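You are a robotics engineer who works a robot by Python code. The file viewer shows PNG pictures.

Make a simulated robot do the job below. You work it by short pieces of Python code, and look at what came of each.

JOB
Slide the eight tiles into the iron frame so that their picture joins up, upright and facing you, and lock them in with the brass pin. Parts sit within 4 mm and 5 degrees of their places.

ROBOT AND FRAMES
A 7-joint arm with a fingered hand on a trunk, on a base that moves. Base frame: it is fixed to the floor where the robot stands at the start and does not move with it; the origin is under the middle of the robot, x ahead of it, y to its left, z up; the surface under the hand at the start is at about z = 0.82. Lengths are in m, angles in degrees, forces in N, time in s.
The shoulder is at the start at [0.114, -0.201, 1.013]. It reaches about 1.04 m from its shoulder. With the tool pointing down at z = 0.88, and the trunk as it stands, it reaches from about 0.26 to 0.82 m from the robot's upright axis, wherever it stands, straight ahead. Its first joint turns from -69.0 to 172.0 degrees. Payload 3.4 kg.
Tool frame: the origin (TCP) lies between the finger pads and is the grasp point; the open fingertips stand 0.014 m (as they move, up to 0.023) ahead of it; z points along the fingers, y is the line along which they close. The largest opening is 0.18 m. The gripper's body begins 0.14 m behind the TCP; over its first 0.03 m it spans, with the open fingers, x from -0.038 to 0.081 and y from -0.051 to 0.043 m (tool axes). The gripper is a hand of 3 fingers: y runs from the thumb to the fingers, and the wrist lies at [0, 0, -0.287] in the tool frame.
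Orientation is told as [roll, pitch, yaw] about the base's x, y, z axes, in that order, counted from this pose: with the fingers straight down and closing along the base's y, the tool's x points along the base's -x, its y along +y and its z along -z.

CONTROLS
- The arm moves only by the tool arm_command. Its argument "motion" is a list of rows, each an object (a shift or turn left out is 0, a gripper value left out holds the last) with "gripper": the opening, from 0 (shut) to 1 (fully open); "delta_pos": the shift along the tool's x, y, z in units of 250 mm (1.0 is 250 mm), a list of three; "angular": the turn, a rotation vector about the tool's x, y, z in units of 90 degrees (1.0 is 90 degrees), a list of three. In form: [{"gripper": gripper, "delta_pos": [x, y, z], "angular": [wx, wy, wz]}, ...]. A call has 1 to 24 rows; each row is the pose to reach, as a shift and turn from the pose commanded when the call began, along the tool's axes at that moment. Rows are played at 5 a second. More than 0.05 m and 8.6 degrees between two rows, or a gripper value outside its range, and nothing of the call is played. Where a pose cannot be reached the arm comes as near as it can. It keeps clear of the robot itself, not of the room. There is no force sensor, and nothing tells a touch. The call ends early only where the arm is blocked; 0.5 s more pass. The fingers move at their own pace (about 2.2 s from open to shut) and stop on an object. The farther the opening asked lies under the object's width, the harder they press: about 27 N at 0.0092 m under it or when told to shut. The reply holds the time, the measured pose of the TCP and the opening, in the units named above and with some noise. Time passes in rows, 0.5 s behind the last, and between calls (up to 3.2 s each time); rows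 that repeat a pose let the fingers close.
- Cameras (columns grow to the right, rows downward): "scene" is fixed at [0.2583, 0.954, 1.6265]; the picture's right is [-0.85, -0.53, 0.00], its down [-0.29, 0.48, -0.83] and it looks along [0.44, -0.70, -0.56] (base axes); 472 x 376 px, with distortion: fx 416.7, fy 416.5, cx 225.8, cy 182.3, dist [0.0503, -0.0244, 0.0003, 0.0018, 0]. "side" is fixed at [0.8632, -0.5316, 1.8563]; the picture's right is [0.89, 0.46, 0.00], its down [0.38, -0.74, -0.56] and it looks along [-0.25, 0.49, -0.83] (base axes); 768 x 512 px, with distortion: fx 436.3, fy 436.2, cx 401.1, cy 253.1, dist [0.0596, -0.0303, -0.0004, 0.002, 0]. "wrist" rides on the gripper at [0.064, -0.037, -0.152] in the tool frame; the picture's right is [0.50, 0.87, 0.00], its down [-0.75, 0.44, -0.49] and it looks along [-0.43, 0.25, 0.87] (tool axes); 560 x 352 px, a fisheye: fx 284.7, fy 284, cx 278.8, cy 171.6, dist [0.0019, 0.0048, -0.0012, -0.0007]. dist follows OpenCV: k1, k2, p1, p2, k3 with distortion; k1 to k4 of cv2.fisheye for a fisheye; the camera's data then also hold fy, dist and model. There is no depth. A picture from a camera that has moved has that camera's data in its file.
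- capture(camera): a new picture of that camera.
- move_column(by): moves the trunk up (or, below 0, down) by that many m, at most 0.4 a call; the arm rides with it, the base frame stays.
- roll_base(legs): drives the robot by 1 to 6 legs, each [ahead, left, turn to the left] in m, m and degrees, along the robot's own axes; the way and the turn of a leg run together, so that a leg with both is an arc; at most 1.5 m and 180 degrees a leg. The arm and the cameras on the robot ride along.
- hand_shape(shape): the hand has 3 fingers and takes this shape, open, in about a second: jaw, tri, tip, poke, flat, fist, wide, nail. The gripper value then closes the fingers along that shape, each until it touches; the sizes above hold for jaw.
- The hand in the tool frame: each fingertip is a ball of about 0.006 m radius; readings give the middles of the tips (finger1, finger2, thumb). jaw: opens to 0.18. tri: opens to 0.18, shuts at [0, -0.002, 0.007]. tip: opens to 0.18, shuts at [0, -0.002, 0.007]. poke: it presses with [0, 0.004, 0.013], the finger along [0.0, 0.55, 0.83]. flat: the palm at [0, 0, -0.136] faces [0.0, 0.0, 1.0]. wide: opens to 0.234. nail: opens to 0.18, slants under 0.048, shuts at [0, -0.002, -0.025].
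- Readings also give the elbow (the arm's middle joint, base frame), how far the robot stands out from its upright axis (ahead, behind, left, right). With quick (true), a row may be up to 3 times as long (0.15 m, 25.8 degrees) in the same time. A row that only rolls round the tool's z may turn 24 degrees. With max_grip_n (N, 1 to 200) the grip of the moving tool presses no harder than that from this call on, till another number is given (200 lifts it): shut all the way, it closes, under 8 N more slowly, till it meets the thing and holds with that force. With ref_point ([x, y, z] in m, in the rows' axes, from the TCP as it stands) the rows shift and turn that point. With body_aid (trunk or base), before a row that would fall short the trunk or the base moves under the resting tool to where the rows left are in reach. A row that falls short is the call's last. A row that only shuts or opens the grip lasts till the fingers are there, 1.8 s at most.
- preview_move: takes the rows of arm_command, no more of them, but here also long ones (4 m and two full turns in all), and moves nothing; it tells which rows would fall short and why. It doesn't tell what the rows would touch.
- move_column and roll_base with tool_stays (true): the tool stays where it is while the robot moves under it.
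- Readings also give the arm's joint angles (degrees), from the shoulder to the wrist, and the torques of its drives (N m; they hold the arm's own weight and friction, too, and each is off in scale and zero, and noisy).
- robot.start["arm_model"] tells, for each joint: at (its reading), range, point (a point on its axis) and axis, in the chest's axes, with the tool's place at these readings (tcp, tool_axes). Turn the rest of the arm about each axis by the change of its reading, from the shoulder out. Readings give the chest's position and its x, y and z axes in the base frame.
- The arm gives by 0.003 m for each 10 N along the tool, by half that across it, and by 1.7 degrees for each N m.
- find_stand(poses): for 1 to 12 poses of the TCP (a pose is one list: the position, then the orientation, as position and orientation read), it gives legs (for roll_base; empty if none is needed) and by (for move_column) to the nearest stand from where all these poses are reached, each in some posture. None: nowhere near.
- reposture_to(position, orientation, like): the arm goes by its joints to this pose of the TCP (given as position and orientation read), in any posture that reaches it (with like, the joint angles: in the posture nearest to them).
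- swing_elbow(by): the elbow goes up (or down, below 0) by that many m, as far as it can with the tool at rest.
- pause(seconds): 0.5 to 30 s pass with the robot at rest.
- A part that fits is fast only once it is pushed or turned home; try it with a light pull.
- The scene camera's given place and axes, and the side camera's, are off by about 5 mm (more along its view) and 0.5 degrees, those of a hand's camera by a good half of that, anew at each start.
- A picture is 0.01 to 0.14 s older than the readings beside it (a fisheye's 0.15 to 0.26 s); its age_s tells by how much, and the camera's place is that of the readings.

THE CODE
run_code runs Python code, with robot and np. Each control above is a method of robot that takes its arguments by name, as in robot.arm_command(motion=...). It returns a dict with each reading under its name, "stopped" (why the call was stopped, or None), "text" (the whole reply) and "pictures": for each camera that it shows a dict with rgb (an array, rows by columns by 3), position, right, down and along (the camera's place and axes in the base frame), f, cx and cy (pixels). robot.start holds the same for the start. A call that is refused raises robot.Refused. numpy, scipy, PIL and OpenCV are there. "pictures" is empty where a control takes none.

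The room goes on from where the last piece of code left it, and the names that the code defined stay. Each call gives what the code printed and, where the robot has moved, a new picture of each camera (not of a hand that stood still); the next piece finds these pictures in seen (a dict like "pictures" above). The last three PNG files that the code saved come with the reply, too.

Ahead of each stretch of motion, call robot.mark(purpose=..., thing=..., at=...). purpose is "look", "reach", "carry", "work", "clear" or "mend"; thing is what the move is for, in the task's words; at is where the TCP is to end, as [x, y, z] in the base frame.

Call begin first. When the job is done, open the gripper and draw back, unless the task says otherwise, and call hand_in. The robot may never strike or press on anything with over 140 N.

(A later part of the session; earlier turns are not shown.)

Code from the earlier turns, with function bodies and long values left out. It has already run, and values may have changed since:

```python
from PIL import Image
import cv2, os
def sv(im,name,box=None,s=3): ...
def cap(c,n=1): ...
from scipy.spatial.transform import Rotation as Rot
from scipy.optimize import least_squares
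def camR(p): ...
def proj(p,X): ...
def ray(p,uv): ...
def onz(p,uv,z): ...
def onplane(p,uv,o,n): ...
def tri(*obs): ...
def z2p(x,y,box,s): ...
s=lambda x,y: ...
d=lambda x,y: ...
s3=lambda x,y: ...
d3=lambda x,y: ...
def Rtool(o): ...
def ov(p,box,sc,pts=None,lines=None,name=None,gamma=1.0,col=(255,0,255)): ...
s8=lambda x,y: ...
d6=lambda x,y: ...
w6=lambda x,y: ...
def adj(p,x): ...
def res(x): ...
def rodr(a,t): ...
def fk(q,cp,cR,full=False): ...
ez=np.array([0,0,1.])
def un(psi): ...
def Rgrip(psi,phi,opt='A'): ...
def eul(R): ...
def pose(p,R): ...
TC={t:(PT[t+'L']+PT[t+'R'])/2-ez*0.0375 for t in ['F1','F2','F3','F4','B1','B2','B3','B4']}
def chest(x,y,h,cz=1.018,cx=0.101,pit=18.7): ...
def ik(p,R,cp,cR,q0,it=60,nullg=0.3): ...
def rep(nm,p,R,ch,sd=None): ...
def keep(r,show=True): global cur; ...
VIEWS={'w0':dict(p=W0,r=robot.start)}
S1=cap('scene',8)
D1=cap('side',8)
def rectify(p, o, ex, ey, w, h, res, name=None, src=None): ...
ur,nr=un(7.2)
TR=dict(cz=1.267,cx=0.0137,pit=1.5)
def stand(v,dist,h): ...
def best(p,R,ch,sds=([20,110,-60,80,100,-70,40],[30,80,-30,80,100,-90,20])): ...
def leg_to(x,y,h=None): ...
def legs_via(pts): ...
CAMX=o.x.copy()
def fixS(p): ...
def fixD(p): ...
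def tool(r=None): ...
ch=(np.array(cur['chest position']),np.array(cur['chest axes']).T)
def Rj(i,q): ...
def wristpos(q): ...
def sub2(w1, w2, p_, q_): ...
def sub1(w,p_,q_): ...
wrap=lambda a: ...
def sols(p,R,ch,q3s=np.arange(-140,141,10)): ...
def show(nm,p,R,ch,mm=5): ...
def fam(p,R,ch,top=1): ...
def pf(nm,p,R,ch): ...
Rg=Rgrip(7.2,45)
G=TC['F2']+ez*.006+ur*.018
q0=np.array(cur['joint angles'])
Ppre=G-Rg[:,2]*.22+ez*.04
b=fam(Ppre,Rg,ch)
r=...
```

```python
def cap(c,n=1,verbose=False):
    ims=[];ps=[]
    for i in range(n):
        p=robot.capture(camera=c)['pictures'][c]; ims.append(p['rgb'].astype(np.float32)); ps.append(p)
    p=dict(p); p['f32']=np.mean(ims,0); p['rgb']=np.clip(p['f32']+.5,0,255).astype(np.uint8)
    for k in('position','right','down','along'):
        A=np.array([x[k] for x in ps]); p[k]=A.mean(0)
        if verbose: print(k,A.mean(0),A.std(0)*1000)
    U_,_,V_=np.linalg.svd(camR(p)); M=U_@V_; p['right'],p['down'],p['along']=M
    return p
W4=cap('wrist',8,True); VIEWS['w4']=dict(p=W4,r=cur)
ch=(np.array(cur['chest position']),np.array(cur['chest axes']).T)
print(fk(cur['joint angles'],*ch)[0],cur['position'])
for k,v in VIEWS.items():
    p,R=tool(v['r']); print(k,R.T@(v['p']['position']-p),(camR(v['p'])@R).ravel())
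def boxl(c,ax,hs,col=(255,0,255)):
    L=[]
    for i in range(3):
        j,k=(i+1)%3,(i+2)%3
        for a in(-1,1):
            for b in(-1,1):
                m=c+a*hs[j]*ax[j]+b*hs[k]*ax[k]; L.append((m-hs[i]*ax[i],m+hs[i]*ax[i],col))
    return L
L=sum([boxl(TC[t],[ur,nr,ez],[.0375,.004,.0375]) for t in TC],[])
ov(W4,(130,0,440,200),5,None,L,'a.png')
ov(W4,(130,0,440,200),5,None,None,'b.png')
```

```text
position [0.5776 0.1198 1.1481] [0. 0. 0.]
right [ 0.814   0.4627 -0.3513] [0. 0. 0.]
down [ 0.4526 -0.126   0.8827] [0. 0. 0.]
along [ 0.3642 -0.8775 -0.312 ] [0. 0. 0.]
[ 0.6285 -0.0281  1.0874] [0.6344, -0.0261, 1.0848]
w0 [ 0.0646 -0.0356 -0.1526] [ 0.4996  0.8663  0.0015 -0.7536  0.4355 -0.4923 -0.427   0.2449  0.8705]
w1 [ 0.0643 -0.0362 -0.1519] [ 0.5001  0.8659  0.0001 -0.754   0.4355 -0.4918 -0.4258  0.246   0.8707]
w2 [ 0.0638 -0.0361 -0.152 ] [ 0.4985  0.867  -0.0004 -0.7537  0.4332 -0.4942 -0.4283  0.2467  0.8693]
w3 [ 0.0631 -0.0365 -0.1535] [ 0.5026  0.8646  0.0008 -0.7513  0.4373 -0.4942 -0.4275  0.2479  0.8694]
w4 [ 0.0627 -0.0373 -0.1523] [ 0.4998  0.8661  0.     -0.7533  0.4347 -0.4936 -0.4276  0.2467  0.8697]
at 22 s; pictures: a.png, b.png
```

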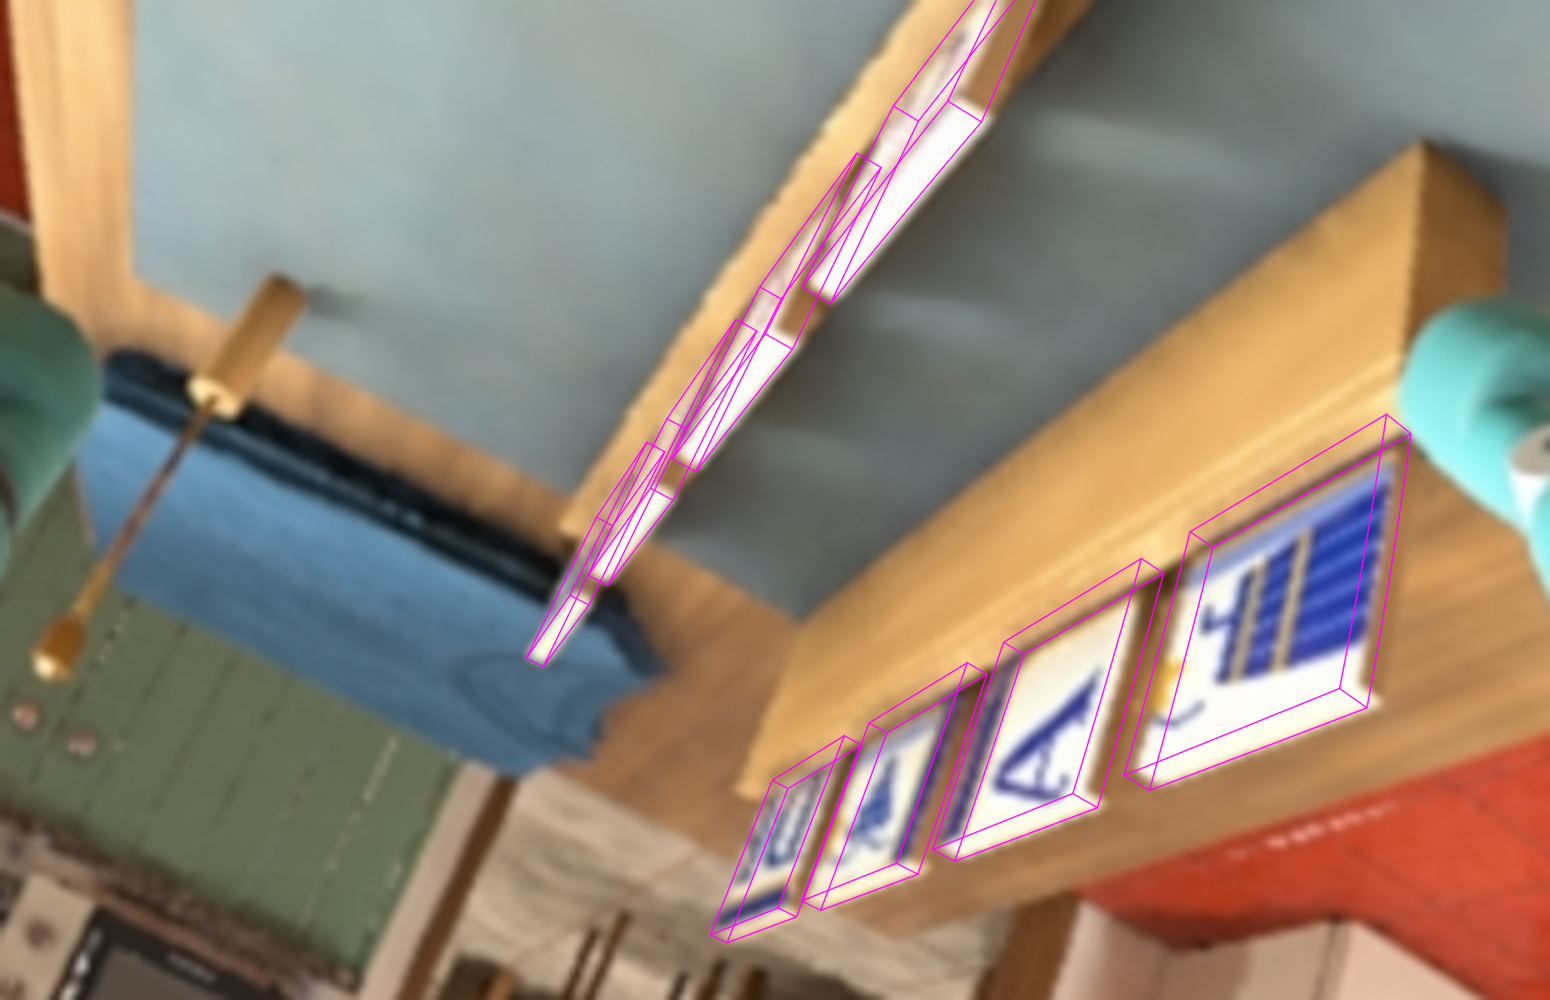

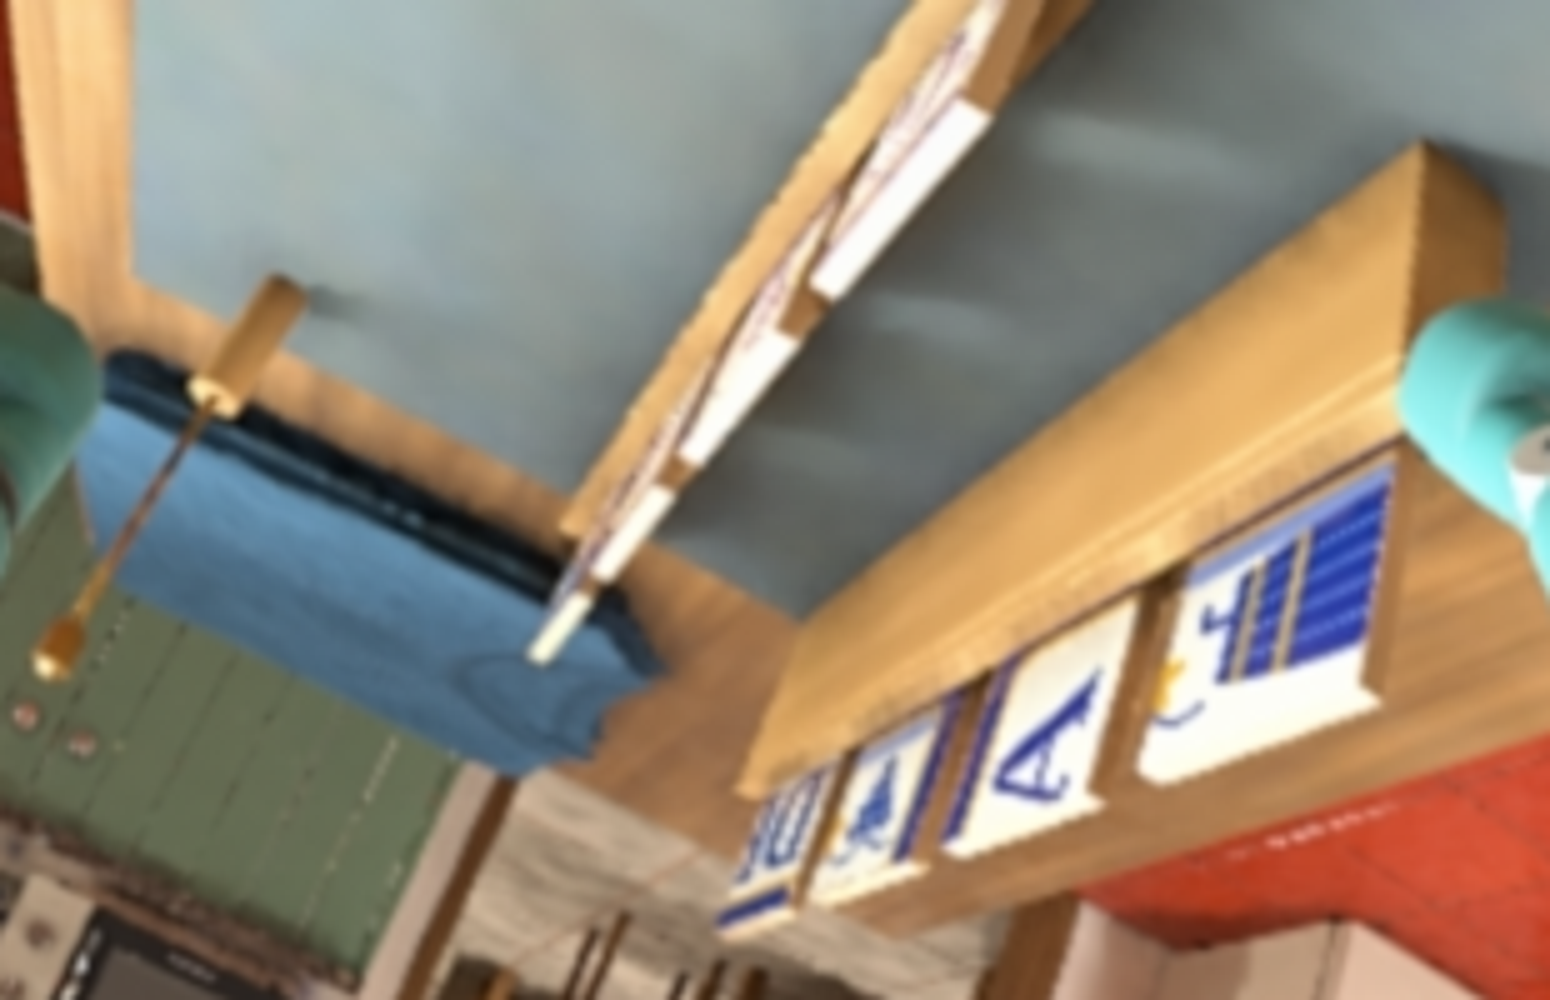

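```python
CM_p=np.array([0.064,-0.037,-0.152]); r_=np.array([0.5,np.sqrt(.75),0]); a_=np.array([-0.4273,0.2467,0.8698]); a_/=np.linalg.norm(a_); CM_R=np.array([r_,np.cross(a_,r_),a_])
def toolc(pic):
    R=camR(pic).T@CM_R; U_,_,V_=np.linalg.svd(R); R=U_@V_
    return pic['position']-R@CM_p,R
for k,v in VIEWS.items():
    p,R=toolc(v['p']); print(k,p-np.array(v['r']['position']),eul(R),v['r']['orientation'])
CMD=[Ppre.copy(),Rg.copy(),1.0]
from scipy.interpolate import PchipInterpolator
def plan(wps,v=0.04,w=7.0,blend=0.0,vend=None,ease=True):
    # wps: list of (p,R); returns list of (p,R) rows along polyline w/ rounded corners
    P_=[CMD[0]]+[np.array(x[0],float) for x in wps]; R_=[CMD[1]]+[x[1] for x in wps]
    vs=[(x[2] if len(x)>2 else v) for x in wps]
    T=[0]
    for i in range(1,len(P_)):
        T.append(T[-1]+max(np.linalg.norm(P_[i]-P_[i-1])/vs[i-1],np.degrees(Rot.from_matrix(R_[i-1].T@R_[i]).magnitude())/w,1e-3))
    T=np.array(T)
    def at(t):
        t=min(max(t,0),T[-1]); i=min(np.searchsorted(T,t,side='right'),len(T)-1); f=(t-T[i-1])/(T[i]-T[i-1])
        return P_[i-1]+(P_[i]-P_[i-1])*f, R_[i-1]@Rot.from_rotvec(Rot.from_matrix(R_[i-1].T@R_[i]).as_rotvec()*f).as_matrix()
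    e=1.0 if ease and T[-1]>2 else 0.0   # ramp rows
    n=int(np.ceil(T[-1]+2*e*0.75-1e-6)); n=max(n,1)
    sp=np.ones(n)
    if e: sp[0]=0.45; sp[-1]=0.3; sp[-2]=0.75
    ts=np.cumsum(sp)/sp.sum()*T[-1]
    return [at(t) for t in ts]
def torows(path,grips):
    p0,R0=CMD[0],CMD[1]; rows=[]
    for (p,R),g in zip(path,grips):
        row={'delta_pos':[float(x) for x in R0.T@(p-p0)/0.25],'angular':[float(x) for x in Rot.from_matrix(R0.T@R).as_rotvec()/(np.pi/2)]}
        if g is not None: row['gripper']=float(g)
        rows.append(row)
    return rows
def run(path,grips=None,show=True,**kw):
    if grips is None or np.isscalar(grips): grips=[grips]*len(path)
    for i in range(0,len(path),24):
        pp,gg=path[i:i+24],grips[i:i+24]
        r=keep(robot.arm_command(motion=torows(pp,gg),**kw),False)
        CMD[0],CMD[1]=pp[-1][0].copy(),pp[-1][1].copy()
        for g in gg:
            if g is not None: CMD[2]=g
        if r['stopped']:
            print('STOPPED',r['text']); CMD[0],CMD[1]=tool(r); return r
    if show:
        keep2(r)
    return r
def keep2(r):
    p,R=tool(r)
    print('t',r['t'],'pos',r['position'],'ori',r['orientation'],'gap',r['finger_gap'],'err mm',np.round((p-CMD[0])*1000,1),'q',r['joint angles'])
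    tx=r['text'].split('\n')
    for l in tx:
        if not any(l.startswith(k) for k in('t:','position','orientation','finger_gap','shape','fingertips','joint','elbow','trunk','robot x','stands','chest')): print('  !',l)
def prev(path):
    r=robot.preview_move(motion=torows(path[:24],[None]*24)); print('preview:',r['text'] if isinstance(r,dict) else r)
G=TC['F2']+ez*.006+ur*.018+nr*.004
path=plan([(G-Rg[:,2]*.05,Rg)],v=0.025); print(len(path)); prev(plan([(G,Rg),(G+ez*.09,Rg)]))
r=run(path,0.222); print(r['fingertips'])
```

```text
w0 [-0.0006  0.0011  0.0005] [ 0.0895  0.1235 -0.0254] [0.2, 0.1, 0.0]
w1 [-0.0005  0.0007 -0.0002] [0.1435 0.0915 0.0103] [0.2, 0.0, 0.0]
w2 [-0.0002  0.0009  0.    ] [ 0.1472 -0.0364 37.5996] [0.1, 0.0, 37.7]
w3 [-0.0005  0.0011  0.0015] [ 0.0905  0.0326 81.5741] [0.1, 0.1, 81.4]
w4 [-0.0002 -0.0008  0.0012] [  0.2204 -45.0142 -82.7197] [0.2, -45.0, -82.7]
10
preview: every row is in reach
fingertips at the last pose, as now bent (base frame): [[0.697, -0.121, 0.917], [0.712, -0.238, 1.034], [0.562, -0.198, 0.975]]
t 24.7 pos [0.6519, -0.1454, 0.9261] ori [0.0, -45.1, -82.8] gap 0.0402 err mm [-0.1  0.1  0.6] q [53.7, 134.2, -110.5, 125.8, 65.4, -78.8, 74.8]
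[[0.0224, 0.0126, 0.0073], [-0.0218, 0.013, 0.0075], [-0.0003, -0.0273, 0.007]]
at 25 s; pictures: scene, wrist, side
```

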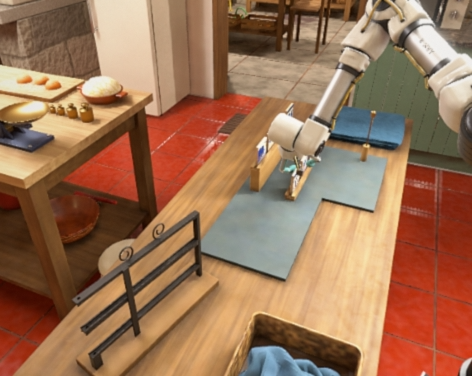

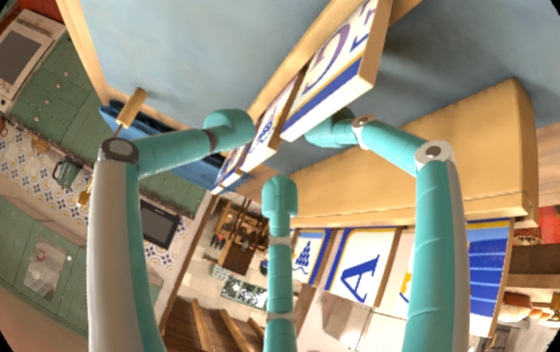

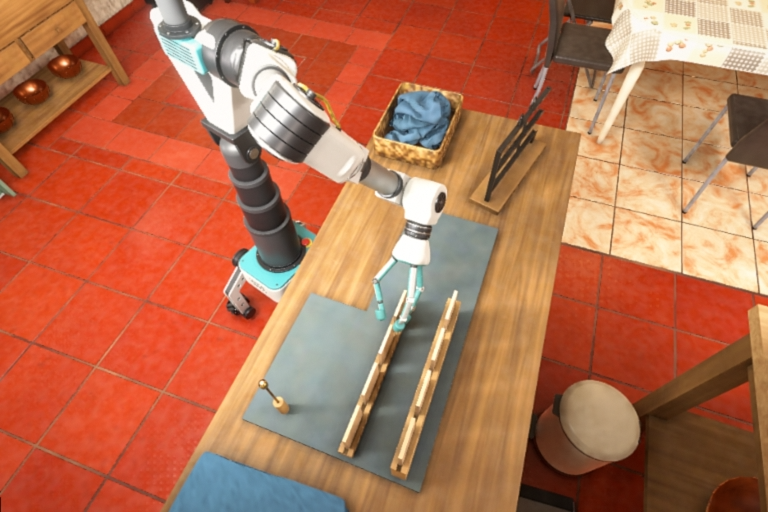

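```python
W5=cap('wrist',6); VIEWS['w5']=dict(p=W5,r=cur); D5=fixD(cap('side',6)); S5=fixS(cap('scene',6))
p,R=toolc(W5); print(p-CMD[0],eul(R))
tips=p+np.array(cur['fingertips'])@R.T
L=sum([boxl(TC[t],[ur,nr,ez],[.0375,.004,.0375]) for t in TC],[])
ov(W5,(80,0,500,300),4,tips,L,'a.png')
ov(D5,(360,235,450,345),11,tips,None,'b.png')
ov(W5,(80,0,500,300),4,None,None,'c.png')
```

```text
[0.0004 0.0002 0.0008] [  0.124  -45.0061 -82.8108]
at 25 s; pictures: a.png, b.png, c.png
```

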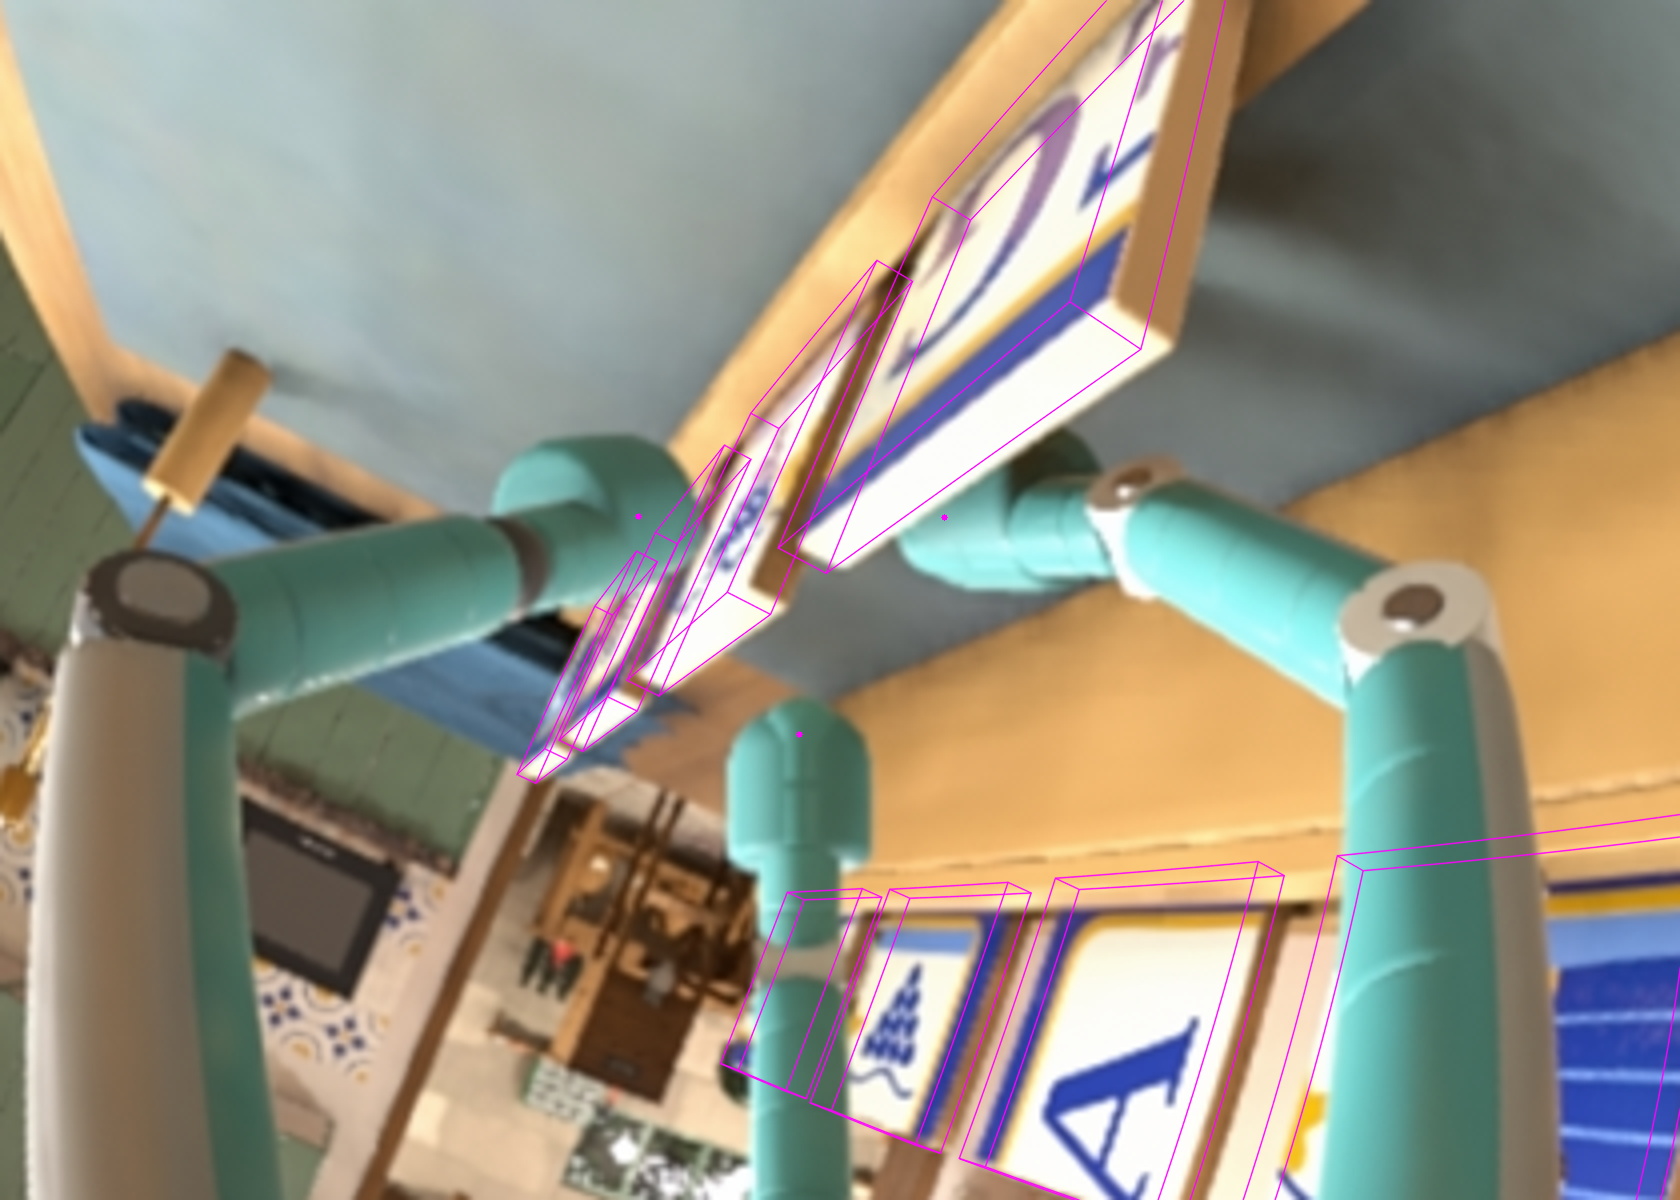

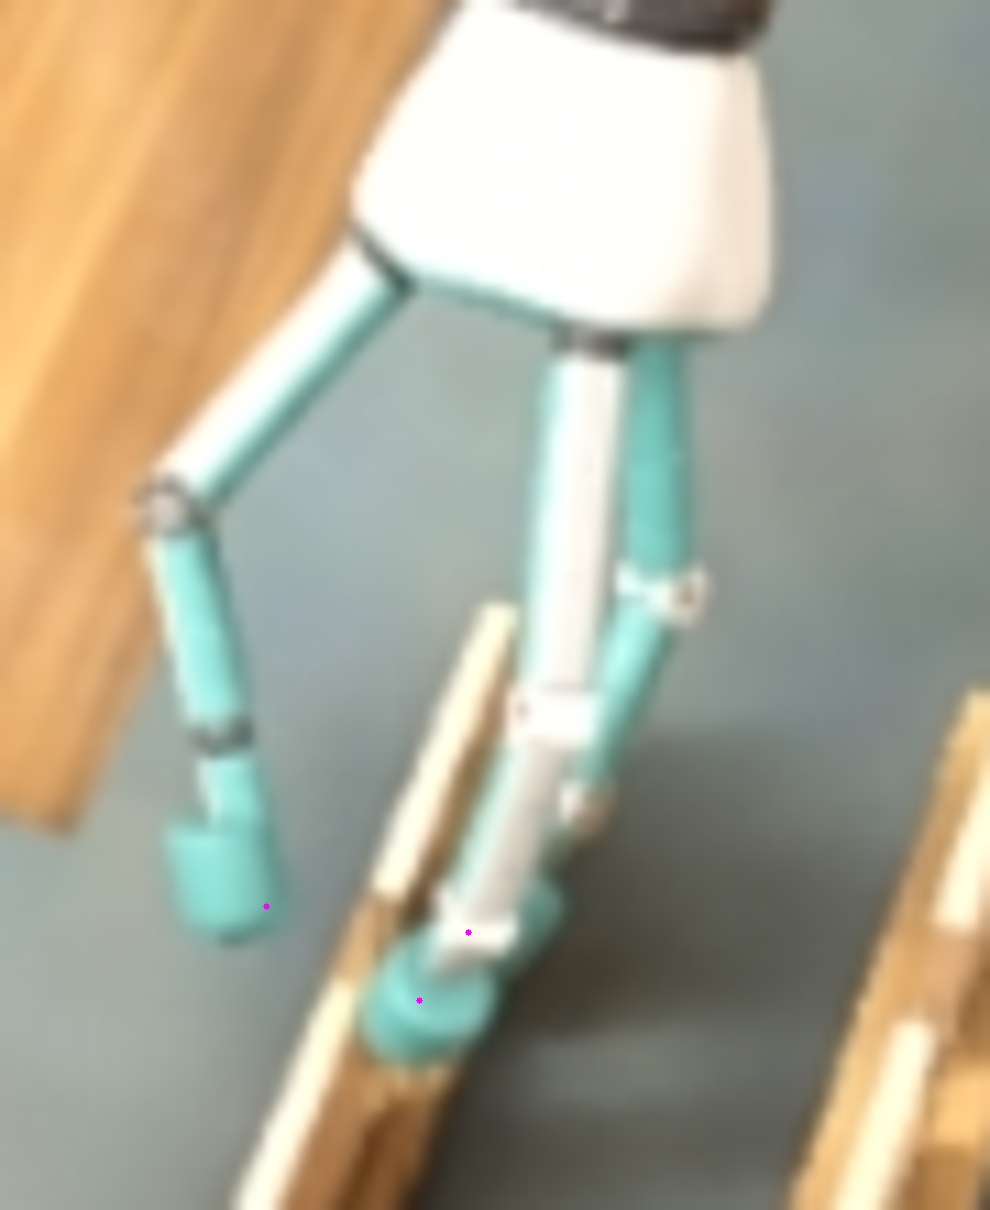

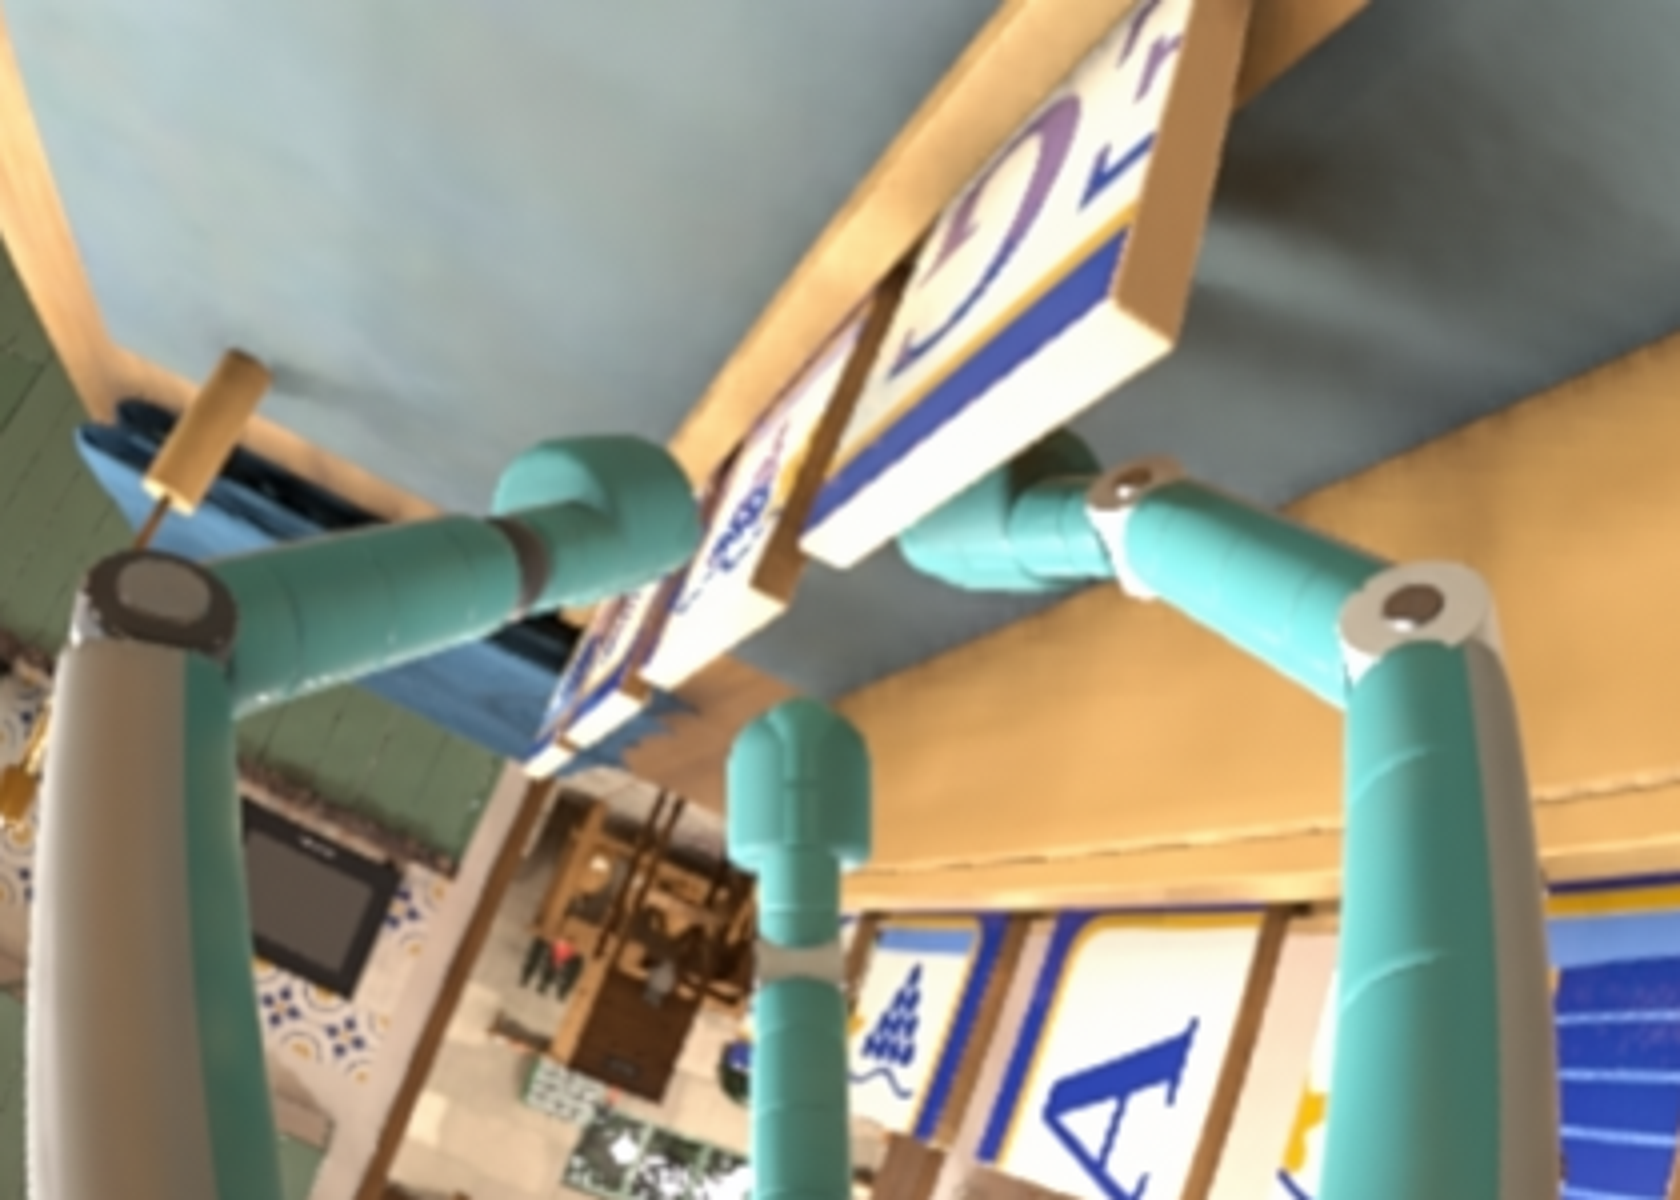

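```python
from scipy.ndimage import map_coordinates, gaussian_filter
def toolcam(pic):
    q=dict(pic); q['position']=CM_p.copy(); q['right'],q['down'],q['along']=CM_R; return q
tc=toolcam(W5); z5=lambda x,y:z2p(x,y,(80,0),4)
print('thumb knuckle/distal',onplane(tc,[z5(160,615),z5(520,560),z5(620,500)],[0,0,0],[1,0,0]))
# ---- edge fitting machinery
EDG=[]
for i in range(3):
    j,k=(i+1)%3,(i+2)%3
    for a in(-1,1):
        for b in(-1,1): EDG.append((i,j,k,a,b))
def hit(o_,X,box,eps=2e-4):
    c,A,h=box[:3]; lo=(o_-c)@A.T; dd=(X-o_)@A.T; dd=np.where(np.abs(dd)<1e-12,1e-12,dd)
    h=np.array(h)-eps
    t1=(-h-lo)/dd; t2=(h-lo)/dd; tn=np.minimum(t1,t2).max(1); tf=np.maximum(t1,t2).min(1)
    return (tn<tf)&(tn<1)&(tf>0)
def inside(X,box,eps=1.5e-4):
    c,A,h=box[:3]; return (np.abs((X-c)@A.T)<np.array(h)+eps).all(1)
def samples(cam,boxes,use,mask=None,step=2.5,occ=(),margin=2):
    H_,W_=cam['rgb'].shape[:2]; out=[]; o_=cam['position']
    for bi in use:
        c,A,h=boxes[bi][:3]; h=np.array(h); lo=(o_-c)@A.T
        for ei,(i,j,k,a,b) in enumerate(EDG):
            f1=a*lo[j]>h[j]; f2=b*lo[k]>h[k]
            if not(f1 or f2): continue
            l=np.zeros((200,3)); l[:,i]=np.linspace(-1,1,200); l[:,j]=a; l[:,k]=b
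            X=c+(l*h)@A
            if ((X-o_)@cam['along']).max()<0.01: continue
            uv=proj(cam,X); sl=np.r_[0,np.cumsum(np.linalg.norm(np.diff(uv,axis=0),axis=1))]
            if sl[-1]<2*margin+0.5: continue
            n=max(1,int((sl[-1]-2*margin)/step)+1)
            ss=np.interp(np.linspace(margin,sl[-1]-margin,n) if n>1 else [sl[-1]/2],sl,l[:,i])
            l=np.zeros((n,3)); l[:,i]=ss; l[:,j]=a; l[:,k]=b; X=c+(l*h)@A; uv=proj(cam,X)
            ok=(uv[:,0]>4)&(uv[:,0]<W_-5)&(uv[:,1]>4)&(uv[:,1]<H_-5)&((X-o_)@cam['along']>0.01)
            for bj,B in enumerate(list(boxes)+list(occ)):
                if bj!=bi: ok&=~hit(o_,X,B); ok&=~inside(X,B)
            if mask is not None:
                ok&=~mask[np.clip(np.round(uv[:,1]).astype(int),0,H_-1),np.clip(np.round(uv[:,0]).astype(int),0,W_-1)]
            if not ok.any(): continue
            t=proj(cam,X+A[i]*1e-4)-uv; t/=np.linalg.norm(t,axis=1)[:,None]; nn=np.stack([-t[:,1],t[:,0]],1)
            sg=np.sign(((uv-proj(cam,X-(A[j]*a+A[k]*b)*1e-4))*nn).sum(1))[:,None]; nn=nn*np.where(sg==0,1,sg)
            for m in np.where(ok)[0]: out.append((bi,ei,l[m],uv[m],nn[m],not(f1 and f2)))
    return out
def search(cam,S_,rad,thr=5.0,sig=None):
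    if not S_: return []
    im=cam['f32']; uv=np.array([x[3] for x in S_]); nn=np.array([x[4] for x in S_]); tt=np.stack([nn[:,1],-nn[:,0]],1)
    ds=np.arange(-rad-1,rad+1.01,0.125); prof=0
    for a in(-1,0,1):
        Q=uv[:,None]+nn[:,None]*ds[None,:,None]+tt[:,None]*a
        prof=prof+np.stack([map_coordinates(im[...,c],[Q[...,1],Q[...,0]],order=3,mode='nearest',prefilter=False) for c in range(3)],-1)/3
    g=np.linalg.norm(prof[:,8:]-prof[:,:-8],axis=2)/np.sqrt(3); dd=ds[4:-4]; out=[]
    for m,x in enumerate(S_):
        gi=g[m]; pk=np.where((gi[1:-1]>=gi[:-2])&(gi[1:-1]>gi[2:])&(gi[1:-1]>thr))[0]+1
        if len(pk)==0: continue
        sc=np.sqrt(gi[pk])*np.exp(-0.5*(dd[pk]/(sig or rad*0.6))**2); k=pk[np.argmax(sc)]
        den=gi[k-1]-2*gi[k]+gi[k+1]; off=dd[k]+(0.125*0.5*(gi[k-1]-gi[k+1])/den if den<0 else 0)
        out.append((x[0],x[1],x[2],x[3]+x[4]*off,x[4],min(1.0,gi[k]/20),x[5]))
    return out
def pack(M):
    return dict(b=np.array([m[0] for m in M],int),e=np.array([m[1] for m in M],int),l=np.array([m[2] for m in M]).reshape(-1,3),uv=np.array([m[3] for m in M]).reshape(-1,2),n=np.array([m[4] for m in M]).reshape(-1,2),w=np.array([m[5] for m in M]),sil=np.array([m[6] for m in M],bool))
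def eres(cam,boxes,M):
    if len(M['b'])==0: return np.zeros(0)
    C=np.array([b[0] for b in boxes])[M['b']]; A=np.array([b[1] for b in boxes])[M['b']]; h=np.array([b[2] for b in boxes])[M['b']]
    X=C+np.einsum('ni,nij->nj',M['l']*h,A)
    return ((proj(cam,X)-M['uv'])*M['n']).sum(1)
def drawfit(cam,boxes,use,box,sc,name=None,M=None,mask=None,gamma=1.0,occ=()):
    A=ov(cam,box,sc,gamma=gamma); f=lambda uv:((uv-np.array(box[:2])+.5)*sc-.5)
    for x in samples(cam,boxes,use,mask,step=3.0/sc,occ=occ,margin=0):
        q=f(x[3]); cv2.circle(A,(int(round(q[0])),int(round(q[1]))),0,(255,0,255),-1)
    if M is not None:
        for q in f(M['uv']): cv2.circle(A,(int(round(q[0])),int(round(q[1]))),1,(0,255,0),-1)
    if name: Image.fromarray(A).save(name)
    return A
def tealmask(pic,polys=(),dil=3):
    hsv=cv2.cvtColor(pic['rgb'],cv2.COLOR_RGB2HSV); m=((hsv[...,0]>68)&(hsv[...,0]<95)&(hsv[...,1]>75)).astype(np.uint8)
    m=cv2.morphologyEx(m,cv2.MORPH_OPEN,np.ones((3,3),np.uint8))
    for P_ in polys: cv2.fillPoly(m,[np.array(P_,np.int32)],1)
    return cv2.dilate(m,cv2.getStructuringElement(cv2.MORPH_ELLIPSE,(2*dil+1,2*dil+1)))>0
PO_open=[[(55,352),(55,135),(110,95),(140,100),(105,160),(125,260),(165,352)],[(410,352),(455,160),(428,85),(455,82),(502,140),(500,260),(478,352)],[(265,352),(265,270),(295,270),(295,352)]]
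PO_40=[[(85,352),(86,200),(98,140),(135,136),(215,128),(218,150),(140,180),(152,352)],[(408,352),(414,178),(352,150),(350,115),(375,113),(450,140),(468,220),(470,352)],[(264,352),(268,200),(292,200),(296,352)]]
for k,v in VIEWS.items(): v['mask']=tealmask(v['p'],PO_40 if k=='w5' else PO_open)
def fixW(pic,x=None):
    x=WX if x is None else x
    p,R=toolc(pic); return adj(pic,np.r_[R@x[:3],R@x[3:6]])
WX=np.zeros(6)
TN=['F1','F2','F3','F4','B1','B2','B3','B4']
def tilebox(c,psi,lean,a,t,roll=0):
    u,n=un(psi); A=np.array([u,n,ez])@Rot.from_rotvec(u*np.radians(lean)+n*np.radians(roll)).as_matrix().T
    return (np.array(c),A,np.array([a/2,t/2,a/2]))
def rackocc():
    f=(TC['F1']+TC['F4'])/2; b=(TC['B1']+TC['B4'])/2; A=np.array([ur,nr,ez])
    return [(np.r_[f[:2],0.845],A,np.array([.2,.016,.0145])),(np.r_[b[:2],0.88],A,np.array([.2,.016,.0525]))]
# params: wrist mount 6, scene 6, side 6, a,t,psi,zF,zB, per tile (du,dn,lean)
def unp(x):
    a,t,psi,zF,zB=x[18:23]; B=[]
    for i,nm in enumerate(TN):
        du,dn,le=x[23+3*i:26+3*i]; c=TC[nm]+ur*du+nr*dn; c[2]=zF if nm[0]=='F' else zB
        B.append(tilebox(c,psi,le,a,t))
    return B
x0=np.r_[np.zeros(6),CAMX[:12],.075,.007,7.2,.884,.9575,np.tile([0,0.0015,0],8)]
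sig0=np.r_[[.0025]*3,[.005]*3,[.005]*3,[.007]*3,[.005]*3,[.007]*3,.002,.002,1,.01,.01,np.tile([.005,.005,1.0],8)]
mu0=x0.copy(); mu0[6:18]=0
def cams(x):
    C=[(k,fixW(VIEWS[k]['p'],x[:6]),VIEWS[k]['mask']) for k in('w0','w1','w2','w4','w5')]
    return C+[('S',adj(S1,x[6:12]),None),('D',adj(D1,x[12:18]),None)]
x=x0.copy()
for rad in(4,3,2,1.5):
    B=unp(x); Ms=[pack(search(c,samples(c,B,range(8),m,occ=rackocc()),rad if k in('w5',) else min(rad,2),8)) for k,c,m in cams(x)]
    def rs(x):
        B=unp(x); return np.concatenate([eres(c,B,M)*M['w']/0.5 for (k,c,m),M in zip(cams(x),Ms)]+[(x-mu0)/sig0])
    o_=least_squares(rs,x,loss='cauchy',x_scale=sig0,max_nfev=15); x=o_.x
    print(rad,[ (len(M['b']),round(float(np.median(np.abs(eres(c,unp(x),M)))),2)) for (k,c,m),M in zip(cams(x),Ms)])
print(x[:18].reshape(3,6)); print(x[18:23]); print(x[23:].reshape(8,3))
print(np.sqrt(np.diag(np.linalg.inv(o_.jac.T@o_.jac)))[:23])
XR=x.copy(); C=cams(x)
drawfit(C[4][1],unp(x),range(8),(180,0,520,330),4,'a.png',Ms[4],C[4][2],occ=rackocc())
drawfit(C[3][1],unp(x),range(8),(220,0,420,200),6,'b.png',Ms[3],C[3][2],occ=rackocc())
drawfit(C[0][1],unp(x),range(8),(105,170,330,345),6,'c.png',Ms[0],C[0][2],occ=rackocc())
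```

```text
thumb knuckle/distal [[ 0.     -0.0675 -0.0676]
 [ 0.     -0.0396 -0.0244]
 [ 0.     -0.0308  0.0087]]
4 [(355, 0.35), (279, 0.24), (123, 0.34), (397, 0.3), (532, 0.36), (168, 0.23), (281, 0.16)]
3 [(324, 0.25), (251, 0.23), (124, 0.34), (396, 0.31), (564, 0.26), (159, 0.25), (270, 0.14)]
2 [(342, 0.28), (248, 0.24), (125, 0.33), (398, 0.3), (557, 0.25), (156, 0.22), (277, 0.18)]
1.5 [(325, 0.26), (238, 0.24), (118, 0.31), (391, 0.29), (553, 0.24), (148, 0.2), (275, 0.17)]
[[-0.0007 -0.0006 -0.0019 -0.0036 -0.0017 -0.0057]
 [-0.0038  0.0068  0.0026  0.0029  0.002  -0.0048]
 [-0.0002  0.0015  0.0015  0.0043 -0.0038 -0.0023]]
[0.0735 0.008  6.9767 0.8855 0.9594]
[[ 0.0042  0.0018 -0.0348]
 [ 0.0045  0.0023 -0.2373]
 [ 0.0021  0.0016  0.2529]
 [ 0.0022  0.0022  0.7604]
 [ 0.003   0.0024 -0.3802]
 [ 0.0052  0.0026 -0.1624]
 [ 0.0037  0.0036  0.0129]
 [ 0.0025  0.0037 -0.3512]]
[0.0007 0.0004 0.0016 0.0004 0.0005 0.0014 0.0054 0.005  0.0055 0.0044 0.0054 0.0022 0.0032 0.0043 0.0036 0.0045 0.0038 0.0015 0.0002 0.     0.0825
 0.0016 0.0015]
at 25 s; pictures: a.png, b.png, c.png
```

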